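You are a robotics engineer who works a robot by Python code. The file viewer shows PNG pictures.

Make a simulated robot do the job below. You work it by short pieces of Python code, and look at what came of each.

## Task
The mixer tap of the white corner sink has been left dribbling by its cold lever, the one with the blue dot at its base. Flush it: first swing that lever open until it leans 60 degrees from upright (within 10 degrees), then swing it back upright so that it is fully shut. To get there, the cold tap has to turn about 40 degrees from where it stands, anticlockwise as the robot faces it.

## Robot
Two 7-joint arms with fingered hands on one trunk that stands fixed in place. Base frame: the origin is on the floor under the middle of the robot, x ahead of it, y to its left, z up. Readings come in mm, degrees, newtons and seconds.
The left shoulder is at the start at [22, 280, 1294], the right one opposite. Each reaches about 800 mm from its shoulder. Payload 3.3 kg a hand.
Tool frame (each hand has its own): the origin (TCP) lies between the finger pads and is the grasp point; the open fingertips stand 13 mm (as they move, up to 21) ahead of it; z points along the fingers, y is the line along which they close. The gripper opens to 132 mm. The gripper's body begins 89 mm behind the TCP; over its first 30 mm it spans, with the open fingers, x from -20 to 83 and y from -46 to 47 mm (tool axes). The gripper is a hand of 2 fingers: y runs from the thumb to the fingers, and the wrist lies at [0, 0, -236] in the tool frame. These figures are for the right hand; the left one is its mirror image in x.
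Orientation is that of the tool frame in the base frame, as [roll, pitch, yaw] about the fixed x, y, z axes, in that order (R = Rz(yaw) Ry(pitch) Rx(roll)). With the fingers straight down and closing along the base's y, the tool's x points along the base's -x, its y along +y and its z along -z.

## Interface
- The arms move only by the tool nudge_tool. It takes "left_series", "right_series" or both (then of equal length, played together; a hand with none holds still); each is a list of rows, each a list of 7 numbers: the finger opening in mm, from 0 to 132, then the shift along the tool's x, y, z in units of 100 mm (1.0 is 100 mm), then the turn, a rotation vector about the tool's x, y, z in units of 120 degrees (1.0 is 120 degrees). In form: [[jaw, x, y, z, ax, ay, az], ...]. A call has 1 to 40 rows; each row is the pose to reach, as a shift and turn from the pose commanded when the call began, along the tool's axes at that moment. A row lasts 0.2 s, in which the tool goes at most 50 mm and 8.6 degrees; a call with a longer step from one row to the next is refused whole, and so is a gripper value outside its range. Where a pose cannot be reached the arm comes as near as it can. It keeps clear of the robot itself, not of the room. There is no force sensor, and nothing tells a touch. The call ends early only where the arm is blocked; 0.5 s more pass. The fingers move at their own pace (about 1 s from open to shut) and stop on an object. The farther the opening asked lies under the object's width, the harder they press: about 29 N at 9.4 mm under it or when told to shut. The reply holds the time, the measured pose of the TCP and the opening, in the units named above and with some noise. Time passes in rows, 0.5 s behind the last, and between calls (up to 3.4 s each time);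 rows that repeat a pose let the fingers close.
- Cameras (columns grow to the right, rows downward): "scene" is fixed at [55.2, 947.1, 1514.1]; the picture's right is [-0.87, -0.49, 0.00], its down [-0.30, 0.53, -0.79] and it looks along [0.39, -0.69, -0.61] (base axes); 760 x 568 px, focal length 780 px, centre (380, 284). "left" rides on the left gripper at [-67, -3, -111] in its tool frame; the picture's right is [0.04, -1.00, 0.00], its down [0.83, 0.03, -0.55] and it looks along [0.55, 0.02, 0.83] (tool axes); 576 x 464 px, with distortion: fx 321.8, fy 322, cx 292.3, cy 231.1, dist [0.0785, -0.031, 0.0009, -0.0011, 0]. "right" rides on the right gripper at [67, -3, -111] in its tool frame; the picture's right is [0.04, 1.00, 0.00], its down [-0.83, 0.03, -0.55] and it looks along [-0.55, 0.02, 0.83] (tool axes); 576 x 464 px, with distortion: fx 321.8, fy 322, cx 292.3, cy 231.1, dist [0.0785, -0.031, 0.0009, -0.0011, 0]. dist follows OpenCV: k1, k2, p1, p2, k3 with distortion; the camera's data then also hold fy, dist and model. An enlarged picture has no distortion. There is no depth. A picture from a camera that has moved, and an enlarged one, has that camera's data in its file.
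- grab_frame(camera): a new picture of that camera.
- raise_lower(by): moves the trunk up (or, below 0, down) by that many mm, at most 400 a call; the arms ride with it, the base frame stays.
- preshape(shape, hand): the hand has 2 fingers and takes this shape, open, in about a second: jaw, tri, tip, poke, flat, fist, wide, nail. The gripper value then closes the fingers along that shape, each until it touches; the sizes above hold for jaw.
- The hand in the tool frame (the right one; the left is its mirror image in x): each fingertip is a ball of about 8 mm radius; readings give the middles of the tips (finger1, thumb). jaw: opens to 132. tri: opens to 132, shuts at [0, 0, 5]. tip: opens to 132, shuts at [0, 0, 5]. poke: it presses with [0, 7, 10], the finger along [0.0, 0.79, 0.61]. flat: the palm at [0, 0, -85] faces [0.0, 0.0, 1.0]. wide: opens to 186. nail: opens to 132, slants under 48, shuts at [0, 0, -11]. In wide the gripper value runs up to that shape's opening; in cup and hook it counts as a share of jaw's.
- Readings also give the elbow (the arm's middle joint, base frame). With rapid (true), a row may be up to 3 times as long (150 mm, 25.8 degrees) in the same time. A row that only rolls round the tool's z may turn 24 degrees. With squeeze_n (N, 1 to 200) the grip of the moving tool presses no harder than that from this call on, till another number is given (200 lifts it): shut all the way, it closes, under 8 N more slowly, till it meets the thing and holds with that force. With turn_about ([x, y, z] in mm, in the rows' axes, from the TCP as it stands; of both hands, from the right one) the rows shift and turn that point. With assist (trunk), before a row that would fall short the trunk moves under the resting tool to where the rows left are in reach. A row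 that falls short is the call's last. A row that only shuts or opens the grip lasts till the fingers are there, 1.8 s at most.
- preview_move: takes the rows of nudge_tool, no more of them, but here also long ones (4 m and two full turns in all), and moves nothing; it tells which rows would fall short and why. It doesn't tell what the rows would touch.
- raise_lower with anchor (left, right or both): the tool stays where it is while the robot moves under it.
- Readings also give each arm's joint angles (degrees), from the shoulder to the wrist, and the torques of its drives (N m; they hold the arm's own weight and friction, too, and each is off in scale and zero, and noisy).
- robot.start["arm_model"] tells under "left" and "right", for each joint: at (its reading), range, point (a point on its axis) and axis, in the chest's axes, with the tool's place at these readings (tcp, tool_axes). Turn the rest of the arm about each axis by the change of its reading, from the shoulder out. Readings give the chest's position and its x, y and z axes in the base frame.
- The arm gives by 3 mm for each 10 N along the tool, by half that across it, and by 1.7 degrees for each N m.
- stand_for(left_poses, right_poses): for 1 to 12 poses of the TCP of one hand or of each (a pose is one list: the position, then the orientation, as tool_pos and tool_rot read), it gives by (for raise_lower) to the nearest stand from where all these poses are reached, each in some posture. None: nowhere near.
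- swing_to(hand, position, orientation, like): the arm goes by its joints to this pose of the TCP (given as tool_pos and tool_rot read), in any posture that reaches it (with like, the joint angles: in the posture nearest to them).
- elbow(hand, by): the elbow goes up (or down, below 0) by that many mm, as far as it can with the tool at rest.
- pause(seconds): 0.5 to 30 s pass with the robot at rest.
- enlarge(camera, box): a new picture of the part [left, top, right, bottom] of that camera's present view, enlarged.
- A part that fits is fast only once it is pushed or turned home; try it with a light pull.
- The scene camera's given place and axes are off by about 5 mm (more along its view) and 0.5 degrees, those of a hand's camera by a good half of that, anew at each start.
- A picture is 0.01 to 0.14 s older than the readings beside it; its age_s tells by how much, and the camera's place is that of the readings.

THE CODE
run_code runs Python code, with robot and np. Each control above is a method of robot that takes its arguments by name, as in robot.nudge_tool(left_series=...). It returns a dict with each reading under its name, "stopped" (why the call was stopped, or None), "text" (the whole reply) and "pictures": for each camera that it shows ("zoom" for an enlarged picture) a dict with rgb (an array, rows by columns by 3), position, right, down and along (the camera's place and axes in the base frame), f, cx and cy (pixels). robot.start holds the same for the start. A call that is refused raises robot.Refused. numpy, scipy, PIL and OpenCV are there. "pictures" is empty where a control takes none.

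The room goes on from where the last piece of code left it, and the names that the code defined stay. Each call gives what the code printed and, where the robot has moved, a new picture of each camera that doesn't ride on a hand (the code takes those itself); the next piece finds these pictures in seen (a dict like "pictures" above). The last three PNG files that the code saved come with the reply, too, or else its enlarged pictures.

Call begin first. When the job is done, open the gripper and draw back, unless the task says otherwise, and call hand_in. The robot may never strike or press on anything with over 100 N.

Request:
begin()

```text
The code runs in /workdir/runs/start0.
time_s: 0.0
left_tool_pos: [304.3, 384.6, 1194.5]
left_tool_rot: [180.0, 0.0, -179.9]
left_opening: 131.7
left_shape: jaw
left_fingertips: [[-0.4, 74.0, 5.3], [-0.6, -74.9, 4.6]]
left_joint angles: [-13.4, 138.0, 29.4, 116.5, -72.0, 44.0, -127.3]
left_joint torques: [4.69, 4.97, 2.77, -3.77, 0.01, 0.02, -0.03]
left_elbow: [102.1, 466.1, 1508.9]
right_tool_pos: [283.2, 16.6, 1130.0]
right_tool_rot: [-180.0, -0.1, 179.9]
right_opening: 131.7
right_shape: jaw
right_fingertips: [[0.4, 74.3, 5.4], [-0.4, -74.6, 4.5]]
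right_joint angles: [124.6, -11.6, -93.9, 92.4, -76.8, 32.9, 106.7]
right_joint torques: [14.34, 4.66, 4.63, -0.55, 0.01, -0.04, 0.07]
right_elbow: [254.7, -193.0, 1450.8]
trunk travel left (down, up): [-575.0, 186.0]
chest position: [3.0, 0.8, 1294.5]
chest axes: [[1.0, -0.0002, -0.0087], [0.0002, 1.0, -0.001], [0.0087, 0.001, 1.0]]
at 0 s; pictures: scene
```

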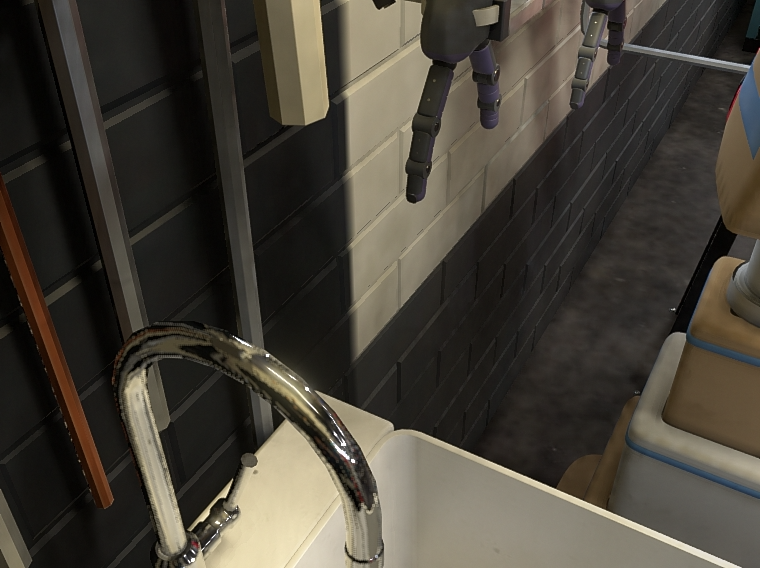

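```python
from PIL import Image
import json
print({k:v for k,v in robot.start.items() if k not in('pictures','text')})
def save(p,n): Image.fromarray(np.asarray(p['rgb']).astype('uint8')).save(n)
for c in ['left','right']:
    r=robot.grab_frame(camera=c)
    p=r['pictures'][c]
    print({k:v for k,v in p.items() if k!='rgb'})
    save(p,c+'.png')
```

```text
{'stopped': None, 'time_s': 0.0, 'left_tool_pos': [304.3, 384.6, 1194.5], 'left_tool_rot': [180.0, 0.0, -179.9], 'left_opening': 131.7, 'left_shape': 'jaw', 'left_fingertips': [[-0.4, 74.0, 5.3], [-0.6, -74.9, 4.6]], 'left_joint angles': [-13.4, 138.0, 29.4, 116.5, -72.0, 44.0, -127.3], 'left_joint torques': [4.69, 4.97, 2.77, -3.77, 0.01, 0.02, -0.03], 'left_elbow': [102.1, 466.1, 1508.9], 'right_tool_pos': [283.2, 16.6, 1130.0], 'right_tool_rot': [-180.0, -0.1, 179.9], 'right_opening': 131.7, 'right_shape': 'jaw', 'right_fingertips': [[0.4, 74.3, 5.4], [-0.4, -74.6, 4.5]], 'right_joint angles': [124.6, -11.6, -93.9, 92.4, -76.8, 32.9, 106.7], 'right_joint torques': [14.34, 4.66, 4.63, -0.55, 0.01, -0.04, 0.07], 'right_elbow': [254.7, -193.0, 1450.8], 'trunk travel left (down, up)': [-575.0, 186.0], 'chest position': [3.0, 0.8, 1294.5], 'chest axes': [[1.0, -0.0002, -0.0087], [0.0002, 1.0, -0.001], [0.0087, 0.001, 1.0]], 'arm_model': {'left': {'at': [-13.38, 137.98, 29.4, 116.49, -71.98, 44.02, -127.34], 'range': [[-66.0, 170.0], [-23.0, 147.0], [-147.0, 147.0], [2.0, 144.0], [-84.0, 84.0], [-115.0, 115.0], [-172.0, 172.0]], 'point': [[18.2, 212.9, 0.7], [18.2, 279.0, 0.8], [33.1, 337.4, 64.0], [94.1, 463.4, 214.9], [258.7, 352.0, 191.9], [298.2, 381.9, 141.4], [298.7, 382.0, 86.4]], 'axis': [[0.0, -1.0, -0.001], [0.9732, 0.0002, -0.23], [-0.1709, -0.6687, -0.7237], [0.3437, 0.6479, -0.6798], [-0.5648, -0.4357, -0.7008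], [-0.6072, 0.7945, -0.0047], [-0.0093, -0.0013, 1.0]], 'slides': [False, False, False, False, False, False, False], 'tcp': [300.4, 382.2, -94.9], 'tool_axes': [[-1.0, -0.0009, -0.0093], [-0.0009, 1.0, 0.0013], [0.0093, 0.0013, -1.0]]}, 'right': {'at': [124.64, -11.58, -93.9, 92.39, -76.82, 32.9, 106.7], 'range': [[-66.0, 170.0], [-23.0, 147.0], [-147.0, 147.0], [2.0, 144.0], [-84.0, 84.0], [-115.0, 115.0], [-172.0, 172.0]], 'point': [[18.2, -215.4, 0.3], [18.2, -281.5, 0.2], [88.5, -264.0, 49.0], [249.1, -195.5, 158.0], [240.2, 3.1, 135.5], [277.5, 14.2, 76.4], [278.0, 14.2, 21.4]], 'axis': [[0.0, -1.0, -0.001], [0.5695, 0.0008, -0.822], [0.8052, 0.2003, 0.5581], [-0.5794, 0.0658, 0.8124], [0.7993, 0.2408, 0.5506], [-0.2873, 0.9578, -0.0019], [0.009, 0.0008, -1.0]], 'slides': [False, False, False, False, False, False, False], 'tcp': [279.7, 14.4, -159.9], 'tool_axes': [[-1.0, 0.0, -0.009], [0.0, 1.0, 0.0008], [0.009, 0.0008, -1.0]]}}}
{'position': array([ 370.5,  384. , 1306.1]), 'right': array([-0.0395, -0.9992,  0.0012]), 'down': array([-0.8316,  0.0336,  0.5545]), 'along': array([-0.5541,  0.0209, -0.8323]), 'f': 321.8, 'cx': 292.3, 'cy': 231.1, 'fy': 322.0, 'dist': array([ 0.0785, -0.031 ,  0.0009, -0.0011,  0.    ]), 'model': 'radial', 'age_s': 0.03}
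{'position': array([ 215.6,   14.2, 1241.1]), 'right': array([-0.0402,  0.9992, -0.0024]), 'down': array([0.834 , 0.0349, 0.5506]), 'along': array([ 0.5502,  0.0201, -0.8348]), 'f': 321.8, 'cx': 292.3, 'cy': 231.1, 'fy': 322.0, 'dist': array([ 0.0785, -0.031 ,  0.0009, -0.0011,  0.    ]), 'model': 'radial', 'age_s': 0.041}
at 5 s; pictures: left.png, right.png
```

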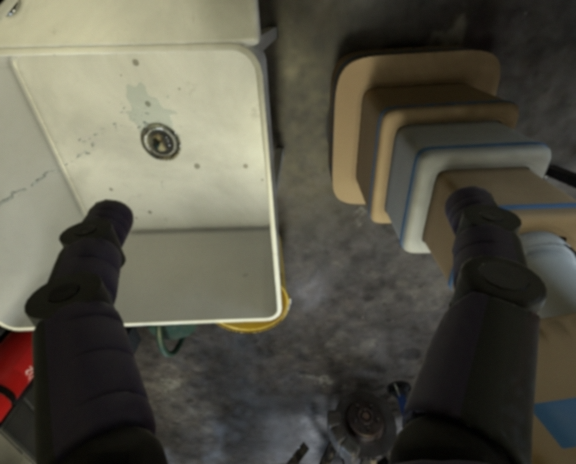

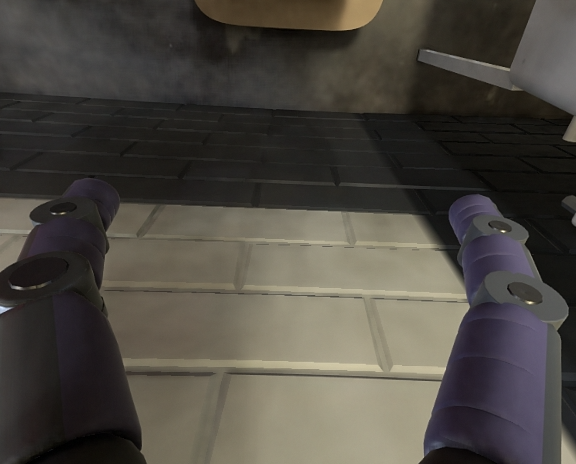

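```python
r=robot.enlarge(camera='scene',box=[130,420,330,568])
p=r['pictures']['zoom']; save(p,'z1.png')
print({k:v for k,v in p.items() if k!='rgb'}, p['rgb'].shape)
print({k:v for k,v in robot.start['pictures']['scene'].items() if k!='rgb'})
```

```text
{'position': array([  55.2,  947.1, 1514.1]), 'right': array([-0.8696, -0.4937,  0.    ]), 'down': array([-0.3009,  0.53  , -0.7928]), 'along': array([ 0.3914, -0.6895, -0.6094]), 'f': 2965.1, 'cx': 950.0, 'cy': -511.2, 'age_s': 0.046} (568, 760, 3)
{'position': array([  55.2,  947.1, 1514.1]), 'right': array([-0.8696, -0.4937,  0.    ]), 'down': array([-0.3009,  0.53  , -0.7928]), 'along': array([ 0.3914, -0.6895, -0.6094]), 'f': 780.3, 'cx': 380.0, 'cy': 284.0, 'age_s': 0.025}
at 8 s; pictures: z1.png
```

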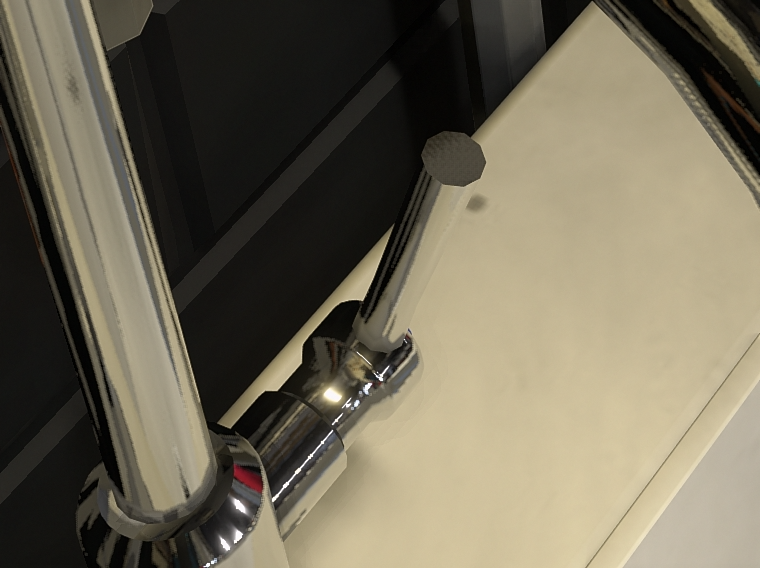

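```python
from scipy.spatial.transform import Rotation as Ro
import cv2
state={'r':robot.start}
def upd(r):
    if 'left_tool_pos' in r: state['r']=r
    return r
def pose():
    r=state['r']
    return np.array(r['left_tool_pos'],float), Ro.from_euler('xyz',r['left_tool_rot'],degrees=True).as_matrix()
def ori(a,psi,roll=0):
    a,psi=np.radians([a,psi])
    z=np.array([np.cos(a)*np.cos(psi),np.cos(a)*np.sin(psi),-np.sin(a)])
    y=np.array([-np.sin(psi),np.cos(psi),0]); x=np.cross(y,z)
    return np.c_[x,y,z]@Ro.from_euler('z',roll,degrees=True).as_matrix()
def row(jaw,P,R,P0,R0):
    return [float(jaw)]+list(map(float,R0.T@(P-P0)/100))+list(map(float,np.degrees(Ro.from_matrix(R0.T@R).as_rotvec())/120))
def rows_to(P,R,jaw,smm=25,sdeg=6):
    P0,R0=pose(); P=np.array(P,float)
    rv=Ro.from_matrix(R0.T@R).as_rotvec()
    n=int(max(1,np.ceil(np.linalg.norm(P-P0)/smm),np.ceil(np.degrees(np.linalg.norm(rv))/sdeg)))
    return [row(jaw,P0+(P-P0)*i/n,R0@Ro.from_rotvec(rv*i/n).as_matrix(),P0,R0) for i in range(1,n+1)]
def show(r):
    print({k:r.get(k) for k in ['stopped','time_s','left_tool_pos','left_tool_rot','left_opening','left_elbow','left_joint angles','left_joint torques','chest position']})
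def go(P,R,jaw,**k):
    r=upd(robot.nudge_tool(left_series=rows_to(P,R,jaw,**k))); show(r); return r
def prev(P,R,jaw,**k):
    print(robot.preview_move(left_series=rows_to(P,R,jaw,**k))['text'])
def ray(p,u,v):
    if 'dist' in p and p['dist'] is not None:
        K=np.array([[p['f'],0,p['cx']],[0,p.get('fy',p['f']),p['cy']],[0,0,1]])
        x,y=cv2.undistortPoints(np.array([[[u,v]]],float),K,np.array(p['dist']))[0,0]
    else: x,y=(u-p['cx'])/p['f'],(v-p['cy'])/p['f']
    d=np.array(p['along'])+x*np.array(p['right'])+y*np.array(p['down'])
    return np.array(p['position'],float),d/np.linalg.norm(d)
def proj(p,X):
    d=np.array(X,float)-p['position']; c=np.array([d@p['right'],d@p['down'],d@p['along']])
    if 'dist' in p and p['dist'] is not None:
        K=np.array([[p['f'],0,p['cx']],[0,p.get('fy',p['f']),p['cy']],[0,0,1]])
        return cv2.projectPoints(c[None],np.zeros(3),np.zeros(3),K,np.array(p['dist']))[0].ravel()
    return np.array([p['cx']+p['f']*c[0]/c[2],p['cy']+p['f']*c[1]/c[2]])
def tri(obs):
    A=np.zeros((3,3));b=np.zeros(3);rs=[ray(*o) for o in obs]
    for o,d in rs:
        M=np.eye(3)-np.outer(d,d);A+=M;b+=M@o
    X=np.linalg.solve(A,b)
    return X,[round(float(np.linalg.norm(np.cross(X-o,d))),1) for o,d in rs]
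pics={'z1':p}
def grab(n,c='left'):
    p=robot.grab_frame(camera=c)['pictures'][c]; pics[n]=p; save(p,n+'.png'); return p
def zoom(n,box,c='left'):
    p=robot.enlarge(camera=c,box=[int(b) for b in box])['pictures']['zoom']; pics[n]=p; save(p,n+'.png'); return p
prev([280,520,1130],ori(55,45),132)
prev([260,520,1100],ori(45,45),132)
```

```text
left hand would fall short: row 9, 10 (row 9: joint 2, 4 at its end (1 is at the shoulder); short by 7.0 mm and 3.0 degrees; the last pose is in reach with the trunk moved by -50.0 mm; with assist the robot looks for a place from which the rows are in reach)
left fingertips at the last pose, as now bent (base frame): [[229.0, 573.0, 1127.0], [334.0, 468.0, 1127.0]]
left hand would fall short: row 6, 7, 8, 9, 10, 11 (row 6: joint 2, 4 at its end (1 is at the shoulder); short by 7.0 mm and 3.0 degrees; the last pose is in reach with the trunk moved by 150.0 mm; with assist the robot looks for a place from which the rows are in reach)
left fingertips at the last pose, as now bent (base frame): [[209.0, 574.0, 1098.0], [315.0, 468.0, 1098.0]]
at 13 s; pictures: scene
```

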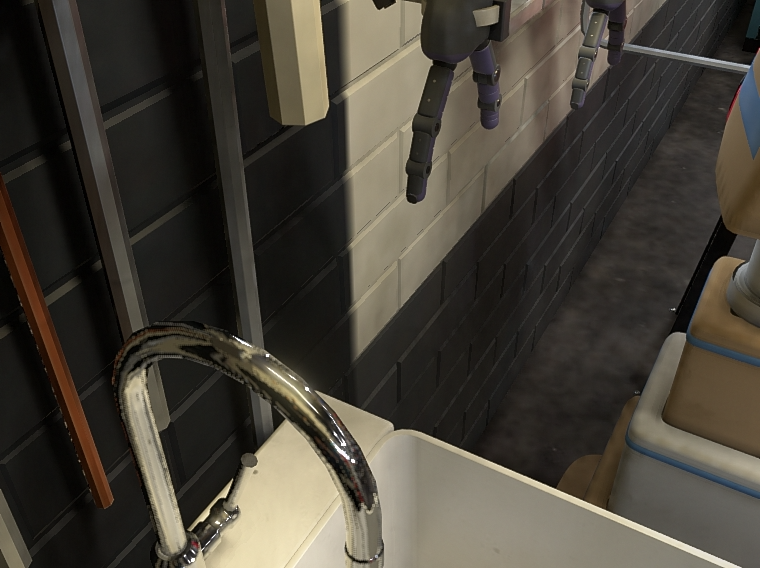

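```python
from scipy.optimize import least_squares
AM=robot.start['arm_model']['left']
q0=np.array(AM['at']);PT=np.array(AM['point']);AX=np.array(AM['axis']);AX/=np.linalg.norm(AX,axis=1)[:,None];RG=np.array(AM['range'])
def fk(q,dz=0):
    r=state['r'];C=np.array(r['chest position'])+[0,0,dz];CR=np.array(r['chest axes']).T
    R=np.eye(3);t=np.zeros(3);pts=[]
    for i in range(7):
        pts.append(C+CR@(R@PT[i]+t))
        Ri=Ro.from_rotvec(AX[i]*np.radians(q[i]-q0[i])).as_matrix()
        t=t+R@(PT[i]-Ri@PT[i]);R=R@Ri
    return C+CR@(R@np.array(AM['tcp'])+t), CR@R@np.array(AM['tool_axes']).T, np.array(pts)
print(fk(q0))
def ik(P,R,qs,dz=0,w=0.0):
    def f(q):
        p,r,_=fk(q,dz)
        return np.r_[p-P,200*Ro.from_matrix(R.T@r).as_rotvec(),w*(q-qs)]
    s=least_squares(f,np.clip(qs,RG[:,0]+4,RG[:,1]-4),bounds=(RG[:,0]+3,RG[:,1]-3),max_nfev=60)
    return s.x,np.linalg.norm(s.fun[:6])
rng=np.random.default_rng(0)
for P,R in [([355,640,1000],ori(40,30)),([355,640,1000],ori(30,60)),([355,640,1000],ori(55,10))]:
  for dz in [0,100]:
    print(P,dz)
    for k in range(6):
        qs=q0 if k==0 else rng.uniform(RG[:,0],RG[:,1])
        q,e=ik(np.array(P),R,qs,dz,0.01)
        if e<2: print(k,q.round(0),fk(q,dz)[2][3].round(0))
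```

```text
(array([ 302.65081,  382.84502, 1196.60432]), array([[-1.00008109e+00, -6.88690000e-04,  6.00260000e-04],
       [-7.09300000e-04,  1.00000148e+00,  2.98140000e-04],
       [-5.99100000e-04,  3.07830000e-04, -1.00008221e+00]]), array([[  21.24867,  213.69706, 1294.82876],
       [  21.26276,  279.79716, 1294.86266],
       [  36.72428,  338.25738, 1357.87463],
       [  99.06231,  464.39608, 1508.11793],
       [ 263.43993,  352.94016, 1483.79731],
       [ 302.50656,  382.78176, 1432.92376],
       [ 302.52808,  382.82666, 1377.91931]]))
[355, 640, 1000] 0
0 [ -12.  113.  -47.  114.   12.  -33. -145.] [  61.  556. 1383.]
3 [ 134.   47.  136.  113.   37.  -37. -128.] [ 168.  507. 1406.]
4 [-21.  43.  48. 111. -58. -44. 169.] [ -35.  494. 1103.]
[355, 640, 1000] 100
0 [ -45.   83.   -4.  100.    9.  -32. -169.] [  14.  569. 1348.]
1 [ -45.   83.   -4.  100.    9.  -32. -169.] [  14.  569. 1348.]
2 [  24.   89.  -81.  100.   14.  -33. -163.] [  38.  571. 1367.]
3 [  73.   89. -131.  100.   15.  -33. -162.] [  42.  571. 1369.]
4 [  31.   89.  -88.  100.   15.  -33. -163.] [  39.  571. 1367.]
5 [ 82.  20. 129.  97.  48. -61. -82.] [ 281.  402. 1339.]
[355, 640, 1000] 0
0 [-63. 132.   8. 114. -59. -58. -52.] [ 209.  495. 1358.]
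1 [ -5.  39.  -5. 112.  73. -69.  93.] [  28.  462. 1066.]
3 [-20.  68.  -7. 116.  22. -80. 169.] [   7.  548. 1178.]
[355, 640, 1000] 100
1 [ 76.  -3. 144.  98. -31. -37.   4.] [ 299.  280. 1302.]
2 [  4.  -3.  36.  99.  29. -37.  80.] [  63.  280. 1105.]
3 [  13.   71.  -62.   99.   26.  -73. -169.] [  61.  546. 1281.]
4 [ -0.  63. -44.  97.  40. -69. 169.] [  40.  531. 1247.]
[355, 640, 1000] 0
0 [  -1.  113.  -45.  100.   -8.    3. -157.] [  44.  556. 1388.]
2 [  53.   15.   94.   95.  -57. -112.   57.] [ 238.  381. 1126.]
4 [  53.   15.   94.   95.  -57. -112.   57.] [ 238.  381. 1126.]
5 [ 156.  114. -135.   92.  -72.  -18.  169.] [  -2.  554. 1196.]
[355, 640, 1000] 100
0 [ -32.   97.  -20.   89.   -4.   -1. -165.] [  58.  570. 1404.]
1 [ 107.   49.  144.   85.   45.  -12. -127.] [ 199.  510. 1424.]
2 [-20.  59.  28.  83. -54. -18. 154.] [  -4.  535. 1255.]
4 [ -8.  47.  40.  79. -68. -31. 141.] [  14.  505. 1208.]
5 [-13.  52.  35.  81. -62. -25. 147.] [   4.  518. 1226.]
at 13 s; pictures: none, as the robot has not moved
```

```python
P=[310,520,1120];R=ori(58,30)
t=robot.preview_move(left_series=rows_to(P,R,132))['text'];print(t)
if 'would fall short' not in t:
    go(P,R,132); grab('a1')
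```

```text
every row is in reach
left fingertips at the last pose, as now bent (base frame): [[274.0, 584.0, 1117.0], [349.0, 455.0, 1117.0]]
{'stopped': None, 'time_s': 19.3, 'left_tool_pos': [308.5, 519.4, 1122.5], 'left_tool_rot': [179.9, 31.8, -150.5], 'left_opening': 131.7, 'left_elbow': [4.1, 545.2, 1411.6], 'left_joint angles': [22.3, 115.1, -13.1, 138.9, -69.7, -7.9, -105.6], 'left_joint torques': [2.22, 7.69, 3.16, -2.01, 0.18, -0.36, -0.05], 'chest position': [2.7, 1.1, 1294.6]}
at 20 s; pictures: scene, a1.png
```

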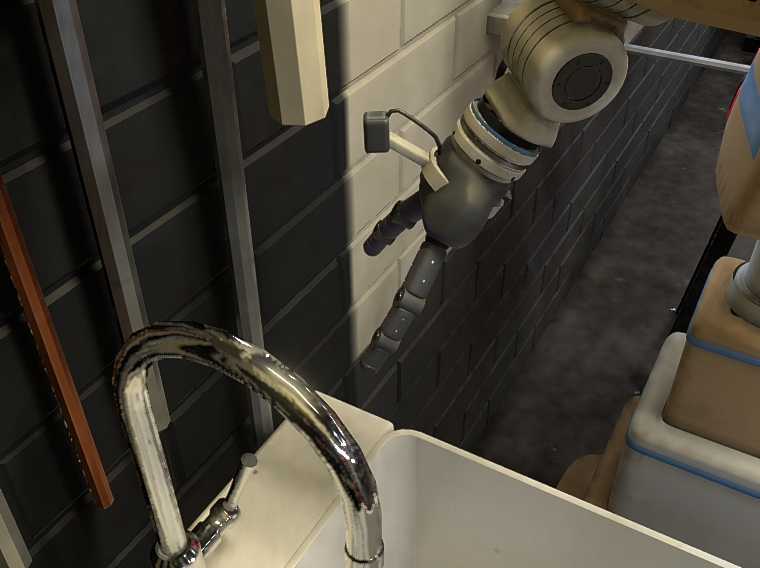

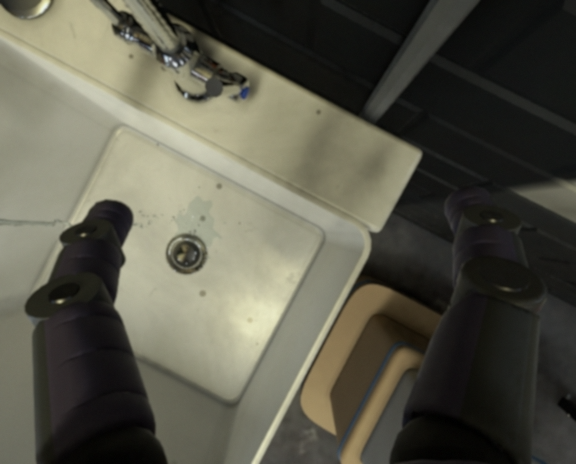

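```python
zoom('a1z',[140,20,280,133])
zoom('a1y',[80,0,220,113])
print(tri([(pics['z1'],454,158),(pics['a1'],214,88)]))
```

```text
(array([367.51798932, 624.42587798, 991.85493395]), [1.5, 1.5])
at 24 s; pictures: a1z.png, a1y.png
```

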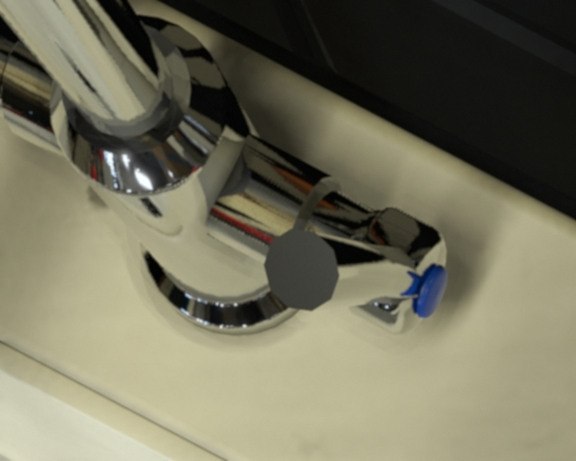

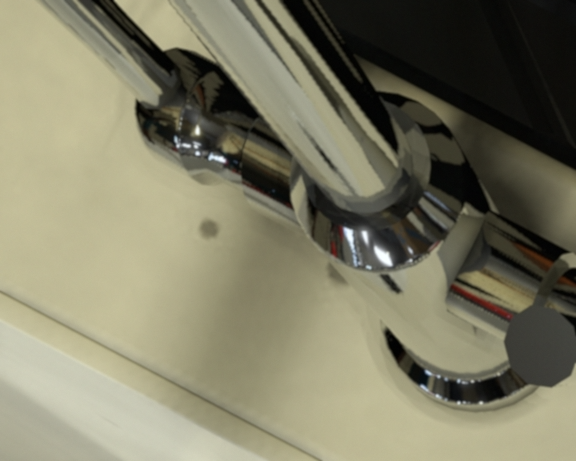

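```python
S=robot.start['pictures']['scene']
print('tip',tri([(pics['z1'],454,158),(pics['a1z'],302,269)]))
print('deck front corner',tri([(S,394,427),(pics['a1'],377,231)]))
def atz(p,u,v,z):
    o,d=ray(p,u,v);return o+d*(z-o[2])/d[2]
def aty(p,u,v,y):
    o,d=ray(p,u,v);return o+d*(y-o[1])/d[1]
def atx(p,u,v,x):
    o,d=ray(p,u,v);return o+d*(x-o[0])/d[0]
zd=tri([(S,394,427),(pics['a1'],377,231)])[0][2]
for uv in [(422,152),(377,231),(250,60),(170,14),(100,84),(0,30)]: print(uv,atz(pics['a1'],*uv,zd).round(0))
print('stain',tri([(pics['z1'],477,203),(pics['a1'],318,112)]))
# grey rod: intersect planes
def plane(p,a,b):
    o,d1=ray(p,*a);_,d2=ray(p,*b);n=np.cross(d1,d2);n/=np.linalg.norm(n);return n,n@o
n1,c1=plane(S,(263,430),(212,10));n2,c2=plane(pics['a1'],(372,115),(455,3))
for z in [900,1000,1100,1200]:
    print(np.linalg.solve(np.array([n1,n2,[0,0,1]]),[c1,c2,z]).round(0))
print('dot',[aty(pics['a1z'],430,291,y).round(0) for y in (610,615,620,625)])
print('spout base',tri([(pics['z1'],160,495),(pics['a1z'],120,95)]))
```

```text
tip (array([367.76213678, 624.57401338, 992.05460543]), [1.8, 1.8])
deck front corner (array([337.77831818, 425.46661173, 856.68535533]), [3.9, 3.9])
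(422, 152) [449. 426. 857.]
(377, 231) [341. 427. 857.]
(250, 60) [450. 658. 857.]
(170, 14) [452. 764. 857.]
(100, 84) [341. 802. 857.]
(0, 30) [342. 931. 857.]
stain (array([428.70706234, 556.04127005, 865.68440767]), [2.6, 2.6])
[459. 498. 900.]
[ 460.  497. 1000.]
[ 460.  495. 1100.]
[ 460.  493. 1200.]
dot [array([384., 610., 967.]), array([388., 615., 951.]), array([392., 620., 936.]), array([396., 625., 921.])]
spout base (array([396.08790433, 700.85427915, 941.76662175]), [1.3, 1.3])
at 24 s; pictures: none, as the robot has not moved
```

```python
for P,R in [([330,540,1010],ori(25,70)),([320,540,1010],ori(30,60)),([310,570,1020],ori(35,35)),([310,570,1030],ori(45,30))]:
    prev(P,R,100)
    q=np.array(state['r']['left_joint angles']);P0,R0=pose();rv=Ro.from_matrix(R0.T@R).as_rotvec()
    for s in np.linspace(0.2,1,5):
        q,e=ik(P0+(np.array(P)-P0)*s,R0@Ro.from_rotvec(rv*s).as_matrix(),q,0,0.02)
    print(q.round(0),round(e,1),fk(q)[2][[3,5]].round(0))
```

```text
left hand would fall short: row 2, 3, 4, 6, 7, 8, 9 (row 2: joint 4 at its end (1 is at the shoulder); short by 3.0 mm and 1.0 degrees; another posture of the arm reaches the last pose; with assist the robot looks for a place from which the rows are in reach)
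left fingertips at the last pose, as now bent (base frame): [[263.0, 569.0, 1006.0], [403.0, 519.0, 1007.0]]
[-63. 144.  18. 127. -81. -39. -19.] 51.7 [[ 248.  444. 1379.]
 [ 258.  391. 1163.]]
left hand would fall short: row 3, 4, 5, 6, 7 (row 3: joint 2, 4 at its end (1 is at the shoulder); short by 16.0 mm and 6.0 degrees; another posture of the arm reaches the last pose; with assist the robot looks for a place from which the rows are in reach)
left fingertips at the last pose, as now bent (base frame): [[259.0, 580.0, 1006.0], [388.0, 506.0, 1006.0]]
[-63. 144.  14. 134. -81. -49. -18.] 31.8 [[ 248.  446. 1378.]
 [ 226.  394. 1163.]]
every row is in reach
left fingertips at the last pose, as now bent (base frame): [[271.0, 632.0, 1016.0], [358.0, 511.0, 1016.0]]
[ -22.  113.  -53.  136.   48.  -57. -169.] 0.8 [[  72.  557. 1376.]
 [ 152.  459. 1156.]]
every row is in reach
left fingertips at the last pose, as now bent (base frame): [[276.0, 635.0, 1025.0], [352.0, 507.0, 1025.0]]
[  36.  113.  -69.  134.  -21.  -40. -141.] 0.0 [[ -22.  559. 1373.]
 [ 165.  486. 1197.]]
at 30 s; pictures: scene
```

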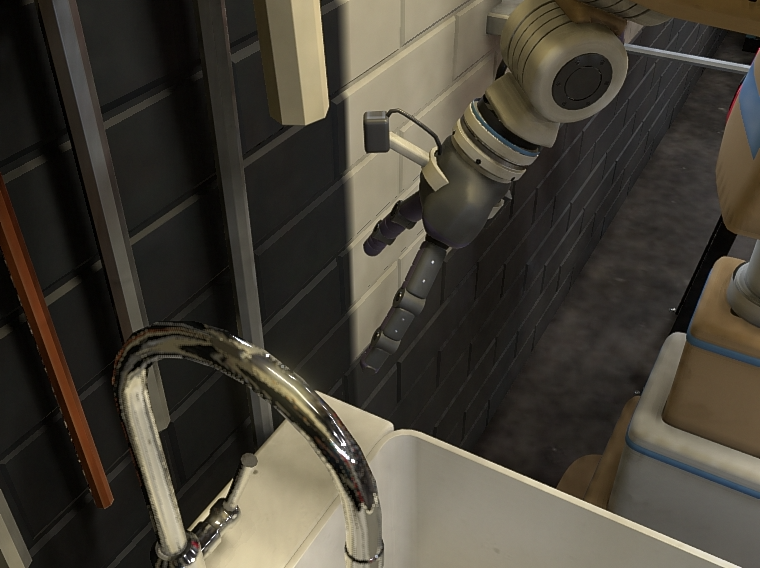

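```python
A=np.array([396,626,915.])
def Ry(th): return Ro.from_euler('y',-th,degrees=True).as_matrix()
mid=RG.mean(1);half=(RG[:,1]-RG[:,0])/2
def ik2(P,R,qs,dz):
    def f(q):
        p,r,_=fk(q,dz)
        m=np.minimum(q-RG[:,0],RG[:,1]-q)
        return np.r_[p-P,200*Ro.from_matrix(R.T@r).as_rotvec(),0.02*(q-qs),0.03*np.maximum(0,30-m)]
    s=least_squares(f,np.clip(qs,RG[:,0]+1.5,RG[:,1]-1.5),bounds=(RG[:,0]+1,RG[:,1]-1),max_nfev=25)
    return s.x,np.linalg.norm(s.fun[:6])
def test(Rg,dz,verbose=False):
    q=np.array(state['r']['left_joint angles']);P0,R0=pose()
    path=[]
    P1=A+Ry(20)@[0,0,68];R1=Ry(20)@Rg;Pp=P1-70*R1[:,2]
    rv=Ro.from_matrix(R0.T@R1).as_rotvec()
    for s in np.linspace(0,1,7): path.append((P0+(Pp-P0)*s,R0@Ro.from_rotvec(rv*s).as_matrix()))
    for th in [20,40,60,30,0]: path.append((A+Ry(th)@[0,0,68],Ry(th)@Rg))
    E=[];M=[];Q=[]
    for P,R in path:
        q,e=ik2(P,R,q,dz);E.append(e);M.append(np.minimum(q-RG[:,0],RG[:,1]-q).min());Q.append(q)
    return round(max(E),1),round(min(M[:7])),round(min(M[7:])),Q[9].round(0),fk(Q[9],dz)[2][3].round(0),Q[11].round(0),fk(Q[11],dz)[2][3].round(0)
import time;t0=time.time()
for dz in [0,120]:
  for a,psi in [(35,75),(50,75),(45,60),(60,70),(35,20)]:
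    print(dz,a,psi,*test(ori(a,psi),dz))
print(time.time()-t0)
```

```text
0 35 75 65.6 1 1 [-65. 119.  -4. 118.  -2. -84. -48.] [ 160.  535. 1328.] [-65. 146.   9. 100. -56. -28. -43.] [ 254.  439. 1371.]
0 50 75 0.1 5 1 [ -28.   59.  -27.  103.   63.  -34. -157.] [ -32.  524. 1142.] [  20.   32.   21.   93.  -54. -101. -171.] [ 128.  442. 1076.]
0 45 60 0.1 3 1 [ -19.   54.  -40.   89.   74.  -21. -166.] [ -19.  505. 1113.] [  10.   37.   23.  102.  -61.  -86. -171.] [  82.  464. 1076.]
0 60 70 0.0 6 12 [ -24.   77.  -47.  101.   64.  -31. -138.] [   3.  559. 1207.] [-54. 134.   7.  91. -43.  -6. -72.] [ 204.  486. 1392.]
0 35 20 104.2 1 1 [   5.   25.    5.   19.   62.   71. -171.] [  72.  404. 1035.] [  36.   64. -146.    3.   73.    9.  -95.] [  86.  534. 1165.]
120 35 75 0.1 10 4 [  47.   41. -143.   66.    9.  -91.  -46.] [ 172.  460. 1241.] [  64.   48. -104.   69.  -62.  -59.  -78.] [ 208.  480. 1313.]
120 50 75 0.0 10 17 [   1.   49.  -70.   63.   67.  -33. -129.] [  33.  484. 1205.] [  21.   49.  -20.   75.  -46.  -73. -140.] [ 115.  495. 1240.]
120 45 60 0.1 4 11 [   5.   33.  -76.   27.   73.  -24. -126.] [  50.  416. 1157.] [  27.   65.  -52.   86.  -33.  -60. -134.] [ 100.  534. 1294.]
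120 60 70 0.0 10 21 [  -9.   53.  -56.   66.   58.  -16. -132.] [   6.  499. 1221.] [  35.   58.  -38.   69.  -63.  -51. -125.] [ 137.  517. 1287.]
120 35 20 68.3 1 1 [   6.   21.   -3.   10.   59.   61. -171.] [  75.  384. 1147.] [  22.   48. -130.    3.   57.   -2. -113.] [  81.  482. 1212.]
4.297451972961426
at 30 s; pictures: none, as the robot has not moved
```

```python
r=upd(robot.raise_lower(by=120,anchor='left'));show(r)
for P,R in [([340,550,1010],ori(35,70)),([335,550,1000],ori(25,70)),([345,570,1040],Ry(20)@ori(50,72))]:
    prev(P,R,100)
```

```text
{'stopped': None, 'time_s': 36.3, 'left_tool_pos': [309.2, 519.0, 1120.4], 'left_tool_rot': [179.9, 31.7, -150.5], 'left_opening': 131.7, 'left_elbow': [28.5, 569.0, 1461.4], 'left_joint angles': [17.4, 101.2, -35.1, 134.8, -56.8, -33.7, -115.9], 'left_joint torques': [2.9, 8.71, 3.58, 0.99, 0.32, -0.31, 0.04], 'chest position': [1.6, 2.8, 1413.7]}
every row is in reach
left fingertips at the last pose, as now bent (base frame): [[272.0, 579.0, 1008.0], [412.0, 529.0, 1009.0]]
left hand would fall short: row 5, 6, 7, 8, 9 (row 5: joint 3, 5 at its end (1 is at the shoulder); short by 6.0 mm and 3.0 degrees; another posture of the arm reaches the last pose; with assist the robot looks for a place from which the rows are in reach)
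left fingertips at the last pose, as now bent (base frame): [[267.0, 579.0, 999.0], [407.0, 529.0, 999.0]]
every row is in reach
left fingertips at the last pose, as now bent (base frame): [[281.0, 596.0, 1014.0], [414.0, 550.0, 1063.0]]
at 37 s; pictures: scene
```

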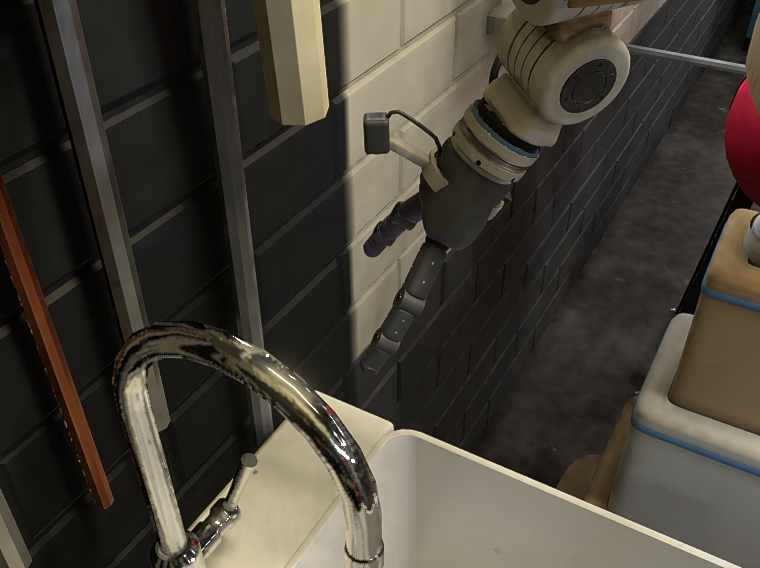

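```python
go([340,550,1010],ori(35,70),100,smm=18,sdeg=4.5)
p=grab('a2')
c=proj(p,[385,626,945]);print(c)
zoom('a2z',[c[0]-100,max(0,c[1]-90),c[0]+100,max(0,c[1]-90)+161]);
```

```text
{'stopped': None, 'time_s': 44.1, 'left_tool_pos': [342.0, 549.9, 1009.7], 'left_tool_rot': [-179.3, 54.8, -109.2], 'left_opening': 96.4, 'left_elbow': [271.9, 419.6, 1359.3], 'left_joint angles': [84.3, 31.8, -146.3, 100.5, -85.0, -45.6, -16.9], 'left_joint torques': [8.07, 0.9, 1.38, 0.96, -0.92, -0.3, -0.08], 'chest position': [2.9, 1.2, 1408.5]}
[317.6873467  142.63647179]
at 45 s; pictures: scene, a2.png, a2z.png
```

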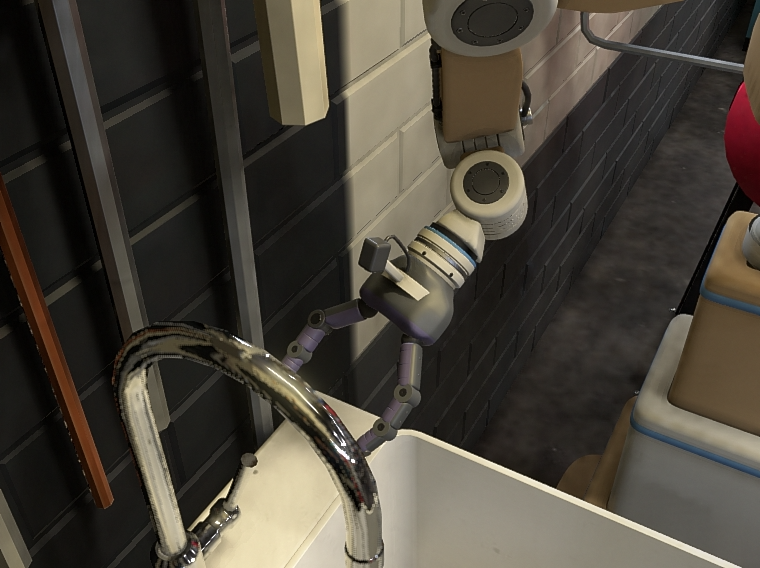

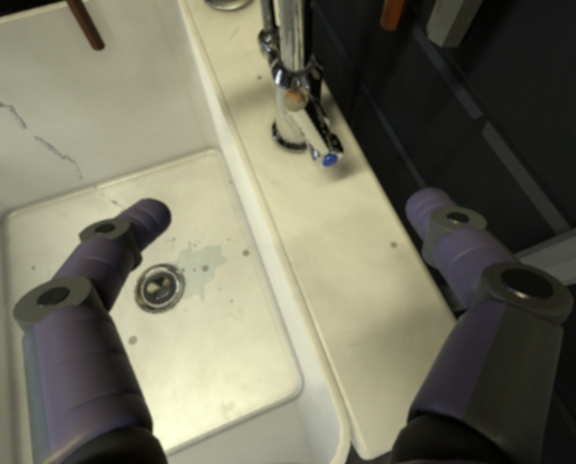

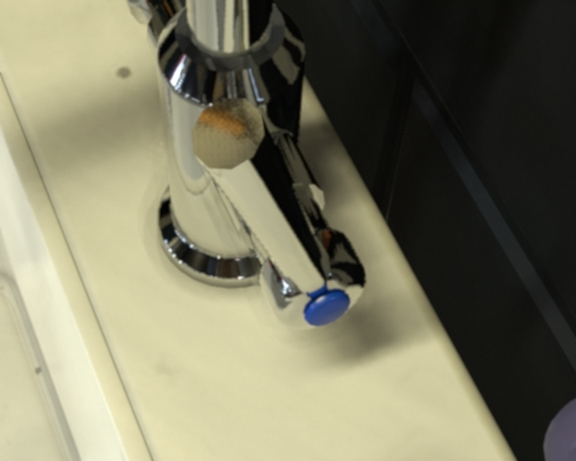

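```python
tip,e=tri([(pics['z1'],454,158),(pics['a1z'],302,269),(pics['a2z'],228,133)]);print('tip',tip,e)
tip2,e=tri([(pics['a1z'],302,269),(pics['a2z'],228,133)]);print('tip hand only',tip2,e)
dot,e=tri([(pics['a1z'],431,291),(pics['a2z'],327,307)]);print('dot',dot,e)
print('spout base',tri([(pics['z1'],160,495),(pics['a1z'],120,95),(pics['a2z'],230,35)]))
print('stain',tri([(pics['z1'],477,203),(pics['a1'],318,112),(pics['a2'],394,245)]))
print('grey rod end',tri([(S,160,425),(pics['a2'],445,40)]))
print('red rod end',tri([(S,103,503),(pics['a2'],389,27)]))
for t in (tip,tip2):
    d=t-dot;print(np.degrees(np.arctan2(-d[0],d[2])),np.hypot(d[0],d[2]))
```

```text
tip [368.26155525 624.55642667 992.16418867] [2.3, 1.4, 1.0]
tip hand only [369.70728687 625.7908078  991.13330462] [0.1, 0.1]
dot [397.34532152 626.38665454 916.18064713] [0.3, 0.3]
spout base (array([397.15014065, 700.68635411, 941.34203366]), [2.0, 0.9, 1.6])
stain (array([428.91137778, 556.42727853, 866.60773402]), [3.2, 2.0, 1.2])
grey rod end (array([461.34885107, 630.59624415, 991.02241319]), [1.2, 1.2])
red rod end (array([473.83322655, 698.68128594, 948.84653805]), [0.3, 0.3])
20.94504817761914 81.35947422071686
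20.240942532700515 79.88593007488932
at 45 s; pictures: none, as the robot has not moved
```

```python
A=np.array([397.3,627.0,916.2]);rg=66
Rg=ori(50,70)
def gp(th,back=0,zin=3.5):
    R=Ry(th)@Rg
    return A+Ry(th)@[0,0,rg]-(zin+back)*R[:,2],R
P0,R0=pose()
rows=rows_to(*gp(20.3,50),40,smm=15,sdeg=4)
rows+=[row(40,*gp(20.3,b),P0,R0) for b in (25,0)]
rows+=[row(0,*gp(th),P0,R0) for th in list(np.arange(25,61,5))+list(np.arange(55,-3,-5))]
rows+=[row(40,*gp(0,b),P0,R0) for b in (25,50,75)]
print(len(rows));print(robot.preview_move(left_series=rows)['text'])
print(gp(20.3,50),gp(60)[0],gp(0)[0])
print('lever base',tri([(pics['z1'],383,335),(pics['a1z'],395,275),(pics['a2z'],312,265)]))
```

```text
31
every row is in reach
left fingertips at the last pose, as now bent (base frame): [[325.0, 602.0, 1040.0], [435.0, 563.0, 1040.0]]
(array([ 349.15241108,  594.68478161, 1012.45794616]), array([[-0.02272343, -0.88132731,  0.47195955],
       [-0.71984631,  0.34202014,  0.60402277],
       [-0.69376144, -0.32601287, -0.64219208]])) [337.43564349 624.88592029 949.87420406] [396.53053791 624.88592029 984.88115555]
lever base (array([393.26198983, 633.43577747, 923.87997549]), [4.3, 1.7, 2.8])
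at 49 s; pictures: scene
```

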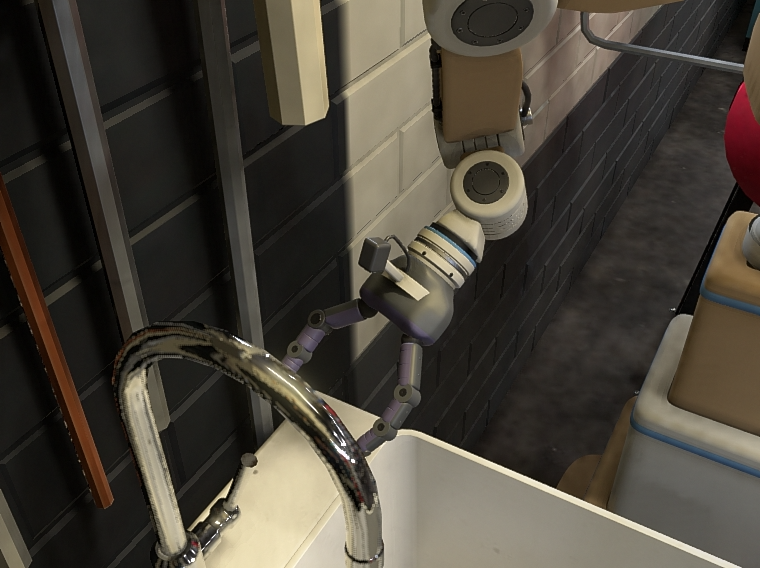

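```python
go(*gp(20.3,50),44,smm=10,sdeg=3.5)
r=upd(robot.pause(seconds=0.7));show(r);print(r['left_fingertips'])
p=grab('a3')
c=proj(p,[385,626,950]);print(c)
zoom('a3z',[c[0]-120,max(0,c[1]-100),c[0]+120,max(0,c[1]-100)+193]);
```

```text
{'stopped': None, 'time_s': 54.9, 'left_tool_pos': [347.8, 595.9, 1014.4], 'left_tool_rot': [-153.2, 44.6, -91.5], 'left_opening': 40.8, 'left_elbow': [139.9, 545.7, 1391.2], 'left_joint angles': [93.9, 68.5, -147.3, 109.9, -30.6, -65.0, -74.2], 'left_joint torques': [5.01, -0.57, 2.45, 1.08, 0.0, -0.7, 0.07], 'chest position': [3.1, 1.3, 1408.5]}
{'stopped': None, 'time_s': 55.9, 'left_tool_pos': [348.0, 595.1, 1014.7], 'left_tool_rot': [-152.9, 44.4, -91.8], 'left_opening': 43.4, 'left_elbow': [142.1, 545.0, 1390.7], 'left_joint angles': [94.1, 68.5, -147.8, 110.1, -29.7, -65.1, -74.7], 'left_joint torques': [4.93, -0.72, 2.45, 0.91, 0.09, -0.68, -0.02], 'chest position': [2.7, 1.7, 1408.5]}
[[-0.2, 30.0, 5.6], [0.3, -30.4, 4.9]]
[296.68558147 186.71989561]
at 57 s; pictures: scene, a3.png, a3z.png
```

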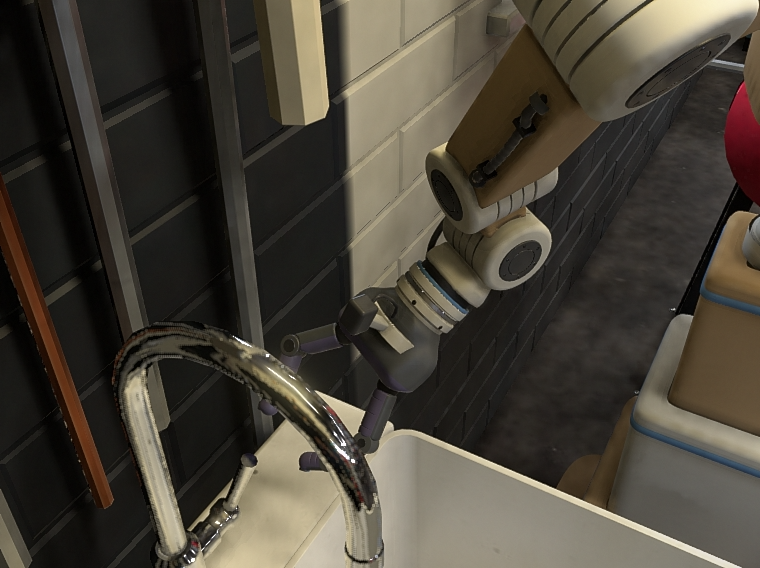

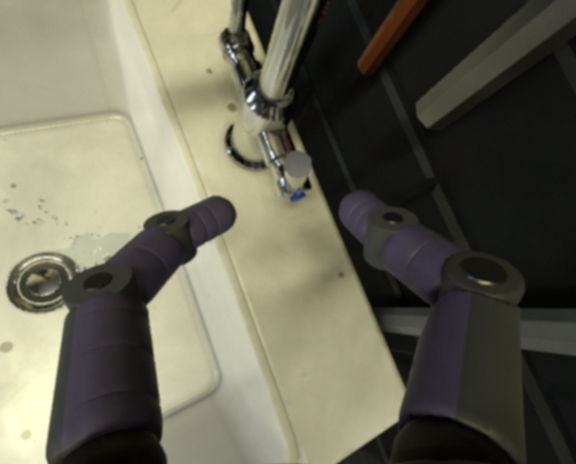

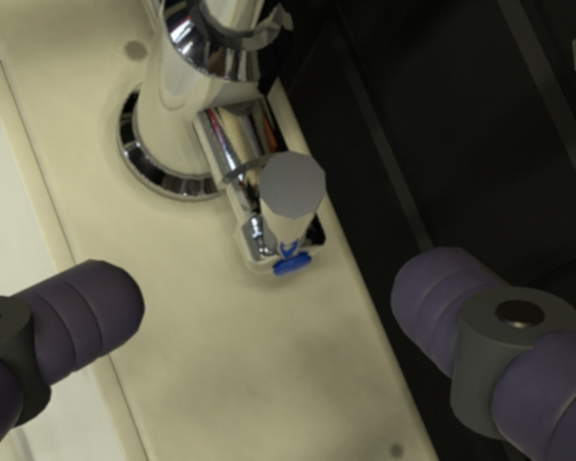

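```python
tip,e=tri([(pics['a1z'],302,269),(pics['a2z'],228,133),(pics['a3z'],293,184)]);print('tip',tip,e)
dot,e=tri([(pics['a1z'],431,291),(pics['a2z'],327,307),(pics['a3z'],292,264)]);print('dot',dot,e)
P0,R0=pose()
def attoolx(p,u,v,x):
    o,d=ray(p,u,v);o=R0.T@(o-P0);d=R0.T@d;return o+d*(x-o[0])/d[0]
K=[attoolx(pics['a3'],*uv,x) for uv,x in [((485,270),-12),((393,217),-10),((98,282),-12),((168,221),-10),((360,212),0),((216,213),0)]]
for k in K: print(k.round(1))
P,R=gp(0);print('wall-side knuckle upright',P+R@[0,K[0][1],K[0][2]])
P,R=gp(60);print('low knuckle at 60',P+R@[0,K[2][1],K[2][2]])
print('grey rod end',tri([(S,160,425),(pics['a2'],445,40),(pics['a3'],427,115)]))
print('tip in tool',R0.T@(tip-P0))
```

```text
tip [369.57956192 624.88475934 992.82119401] [0.3, 0.6, 0.7]
dot [397.73554809 626.80604862 915.9122383 ] [0.4, 0.6, 0.8]
[-12.  -48.3 -46.6]
[-10.  -33.6 -16.4]
[-12.   50.  -47.1]
[-10.   43.6 -14.4]
[  0.  -27.    4.7]
[ 0.  33.1  7.8]
wall-side knuckle upright [ 431.61960092  580.2165693  1020.60312709]
low knuckle at 60 [277.50491758 613.56038842 918.21602159]
grey rod end (array([461.06740939, 631.61301183, 992.16239183]), [1.7, 1.7, 2.0])
tip in tool [-6.44638906 -1.54248479 42.27950262]
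at 57 s; pictures: none, as the robot has not moved
```

```python
from PIL import ImageDraw
p=pics['a3z'];im=Image.fromarray(p['rgb']).resize((1152,922));d=ImageDraw.Draw(im)
for t in state['r']['left_fingertips']:
    X=P0+R0@np.array(t);u,v=proj(p,X);dist=(X-p['position'])@p['along'];rr=8.2*p['f']/dist
    print(u,v,rr,dist);d.ellipse([2*(u-rr),2*(v-rr),2*(u+rr),2*(v+rr)],outline='red')
for X in (tip,dot):
    u,v=proj(p,X);d.ellipse([2*u-3,2*v-3,2*u+3,2*v+3],outline='lime')
im.save('ov.png')
print(R0.T@(p['position']-P0))
```

```text
111.11679941517272 306.51929683164326 47.29527640536441 134.71535604086947
461.77309911782123 299.7828789873975 47.943503794831244 132.8939167080003
[ -67.46096393   -2.22408719 -110.49141044]
at 57 s; pictures: ov.png
```

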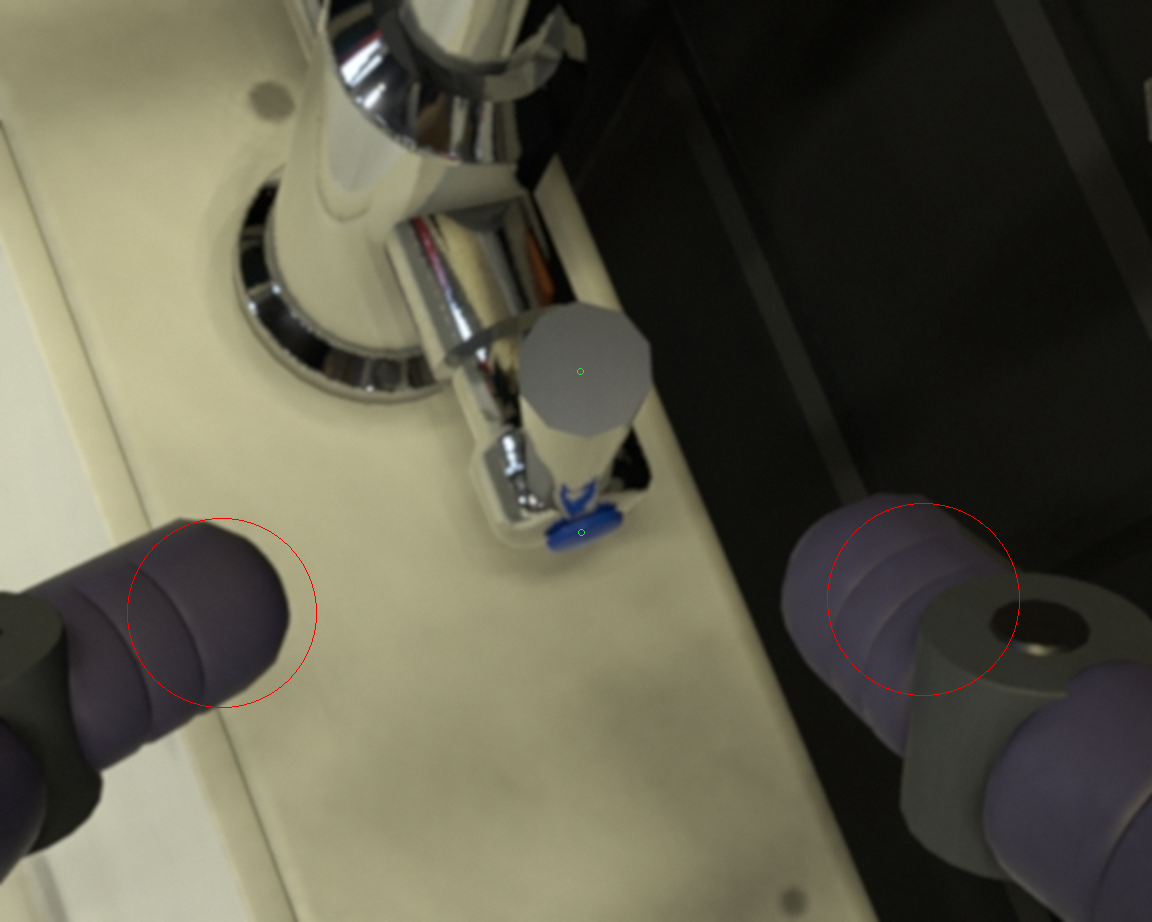

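```python
def cor(p,dr=3.0,dd=0.3):
    q=dict(p);q['position']=np.array(p['position'])+dr*np.array(p['right'])+dd*np.array(p['down']);return q
tip,e=tri([(cor(pics['a1z']),302,269),(cor(pics['a2z']),228,133),(cor(pics['a3z']),293,184)]);print('tip',tip,e)
dot,e=tri([(cor(pics['a1z']),431,291),(cor(pics['a2z']),327,307),(cor(pics['a3z']),292,264)]);print('dot',dot,e)
d=tip-dot;print(np.degrees(np.arctan2(-d[0],d[2])),np.hypot(d[0],d[2]))
print('scene residual',proj(pics['z1'],tip),(454,158))
print('tip in tool',R0.T@(tip-P0))
```

```text
tip [371.27670614 622.31881296 994.20405216] [1.2, 0.6, 1.5]
dot [399.18552092 624.19077491 918.00291257] [1.4, 0.2, 1.7]
20.115354329486852 81.15118987342862
scene residual [438.99268392 135.53425481] (454, 158)
tip in tool [-5.61961778 -4.37483802 40.64521366]
at 57 s; pictures: none, as the robot has not moved
```

```python
A=np.array([399.0,625.5,917.3])
go(*gp(20.1,0),44,smm=7,sdeg=3)
r=upd(robot.pause(seconds=0.5));show(r);print(r['left_fingertips'])
p=grab('a4')
zoom('a4z',[180,90,420,283]);
```

```text
{'stopped': None, 'time_s': 62.8, 'left_tool_pos': [374.0, 623.1, 979.6], 'left_tool_rot': [-153.5, 44.1, -91.7], 'left_opening': 43.5, 'left_elbow': [139.2, 542.2, 1364.5], 'left_joint angles': [78.2, 67.8, -134.3, 95.5, -17.1, -57.2, -88.6], 'left_joint torques': [5.31, 1.55, 2.42, -0.2, 0.42, -0.52, -0.07], 'chest position': [1.7, 2.1, 1409.9]}
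{'stopped': None, 'time_s': 63.5, 'left_tool_pos': [373.9, 622.7, 979.9], 'left_tool_rot': [-153.5, 44.1, -91.7], 'left_opening': 43.5, 'left_elbow': [139.2, 542.2, 1364.5], 'left_joint angles': [78.2, 67.8, -134.3, 95.4, -17.0, -57.0, -88.7], 'left_joint torques': [5.36, 2.24, 2.57, 0.26, 0.33, -0.65, -0.04], 'chest position': [1.7, 2.1, 1409.9]}
[[-0.2, 30.0, 5.6], [0.3, -30.4, 4.9]]
at 65 s; pictures: scene, a4.png, a4z.png
```

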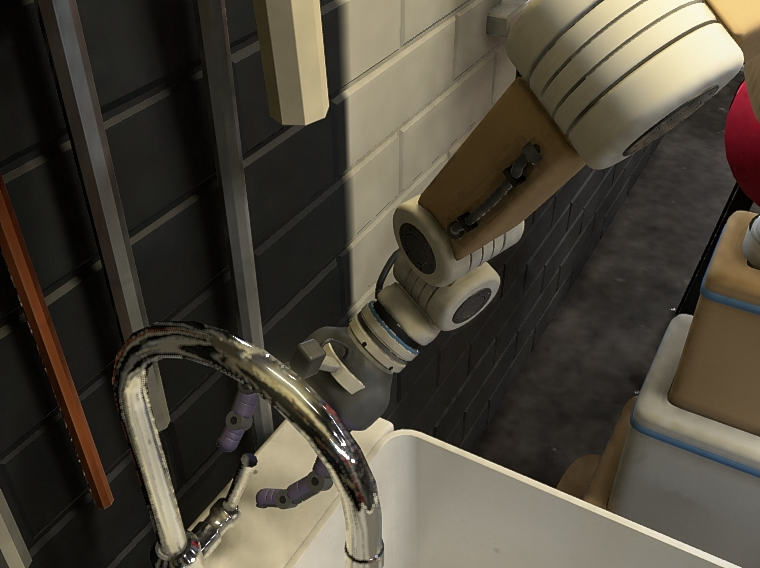

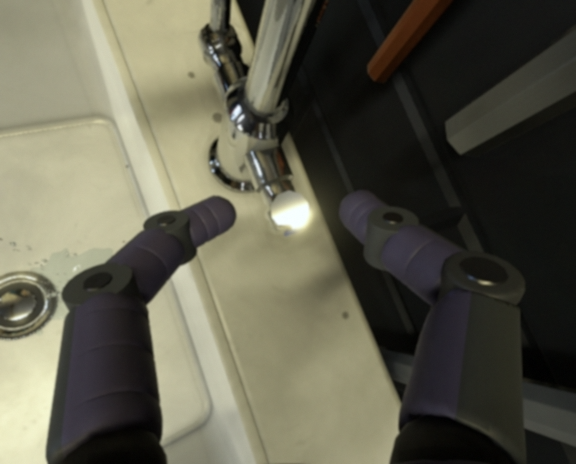

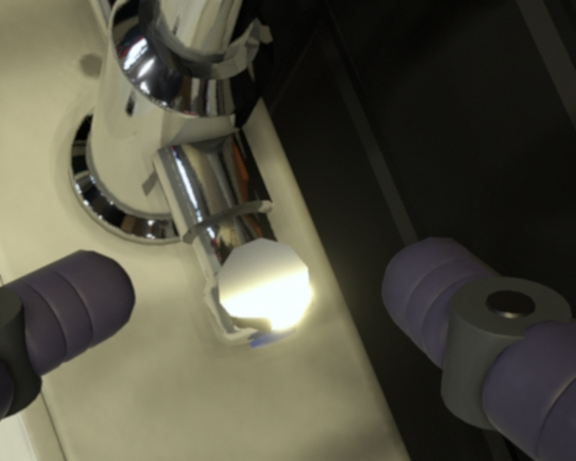

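```python
r=upd(robot.nudge_tool(left_series=[[30,0,0,0,0,0,0],[20,0,0,0,0,0,0],[0,0,0,0,0,0,0],[0,0,0,0,0,0,0]],squeeze_n=20));show(r);print(r['left_fingertips'])
p=grab('a5')
zoom('a5z',[180,110,400,287]);
zoom('s5',[150,400,350,550],'scene');
```

```text
{'stopped': None, 'time_s': 71.2, 'left_tool_pos': [373.6, 624.0, 980.3], 'left_tool_rot': [-153.5, 44.1, -91.7], 'left_opening': 8.5, 'left_elbow': [141.4, 540.1, 1364.2], 'left_joint angles': [78.2, 67.7, -134.3, 95.3, -17.0, -57.0, -88.6], 'left_joint torques': [4.6, 2.32, 2.07, 0.49, -0.02, -0.68, -0.01], 'chest position': [2.0, 2.2, 1409.9]}
[[0.1, 11.5, 5.6], [-0.4, -11.7, 4.5]]
at 73 s; pictures: scene, a5.png, a5z.png, s5.png
```

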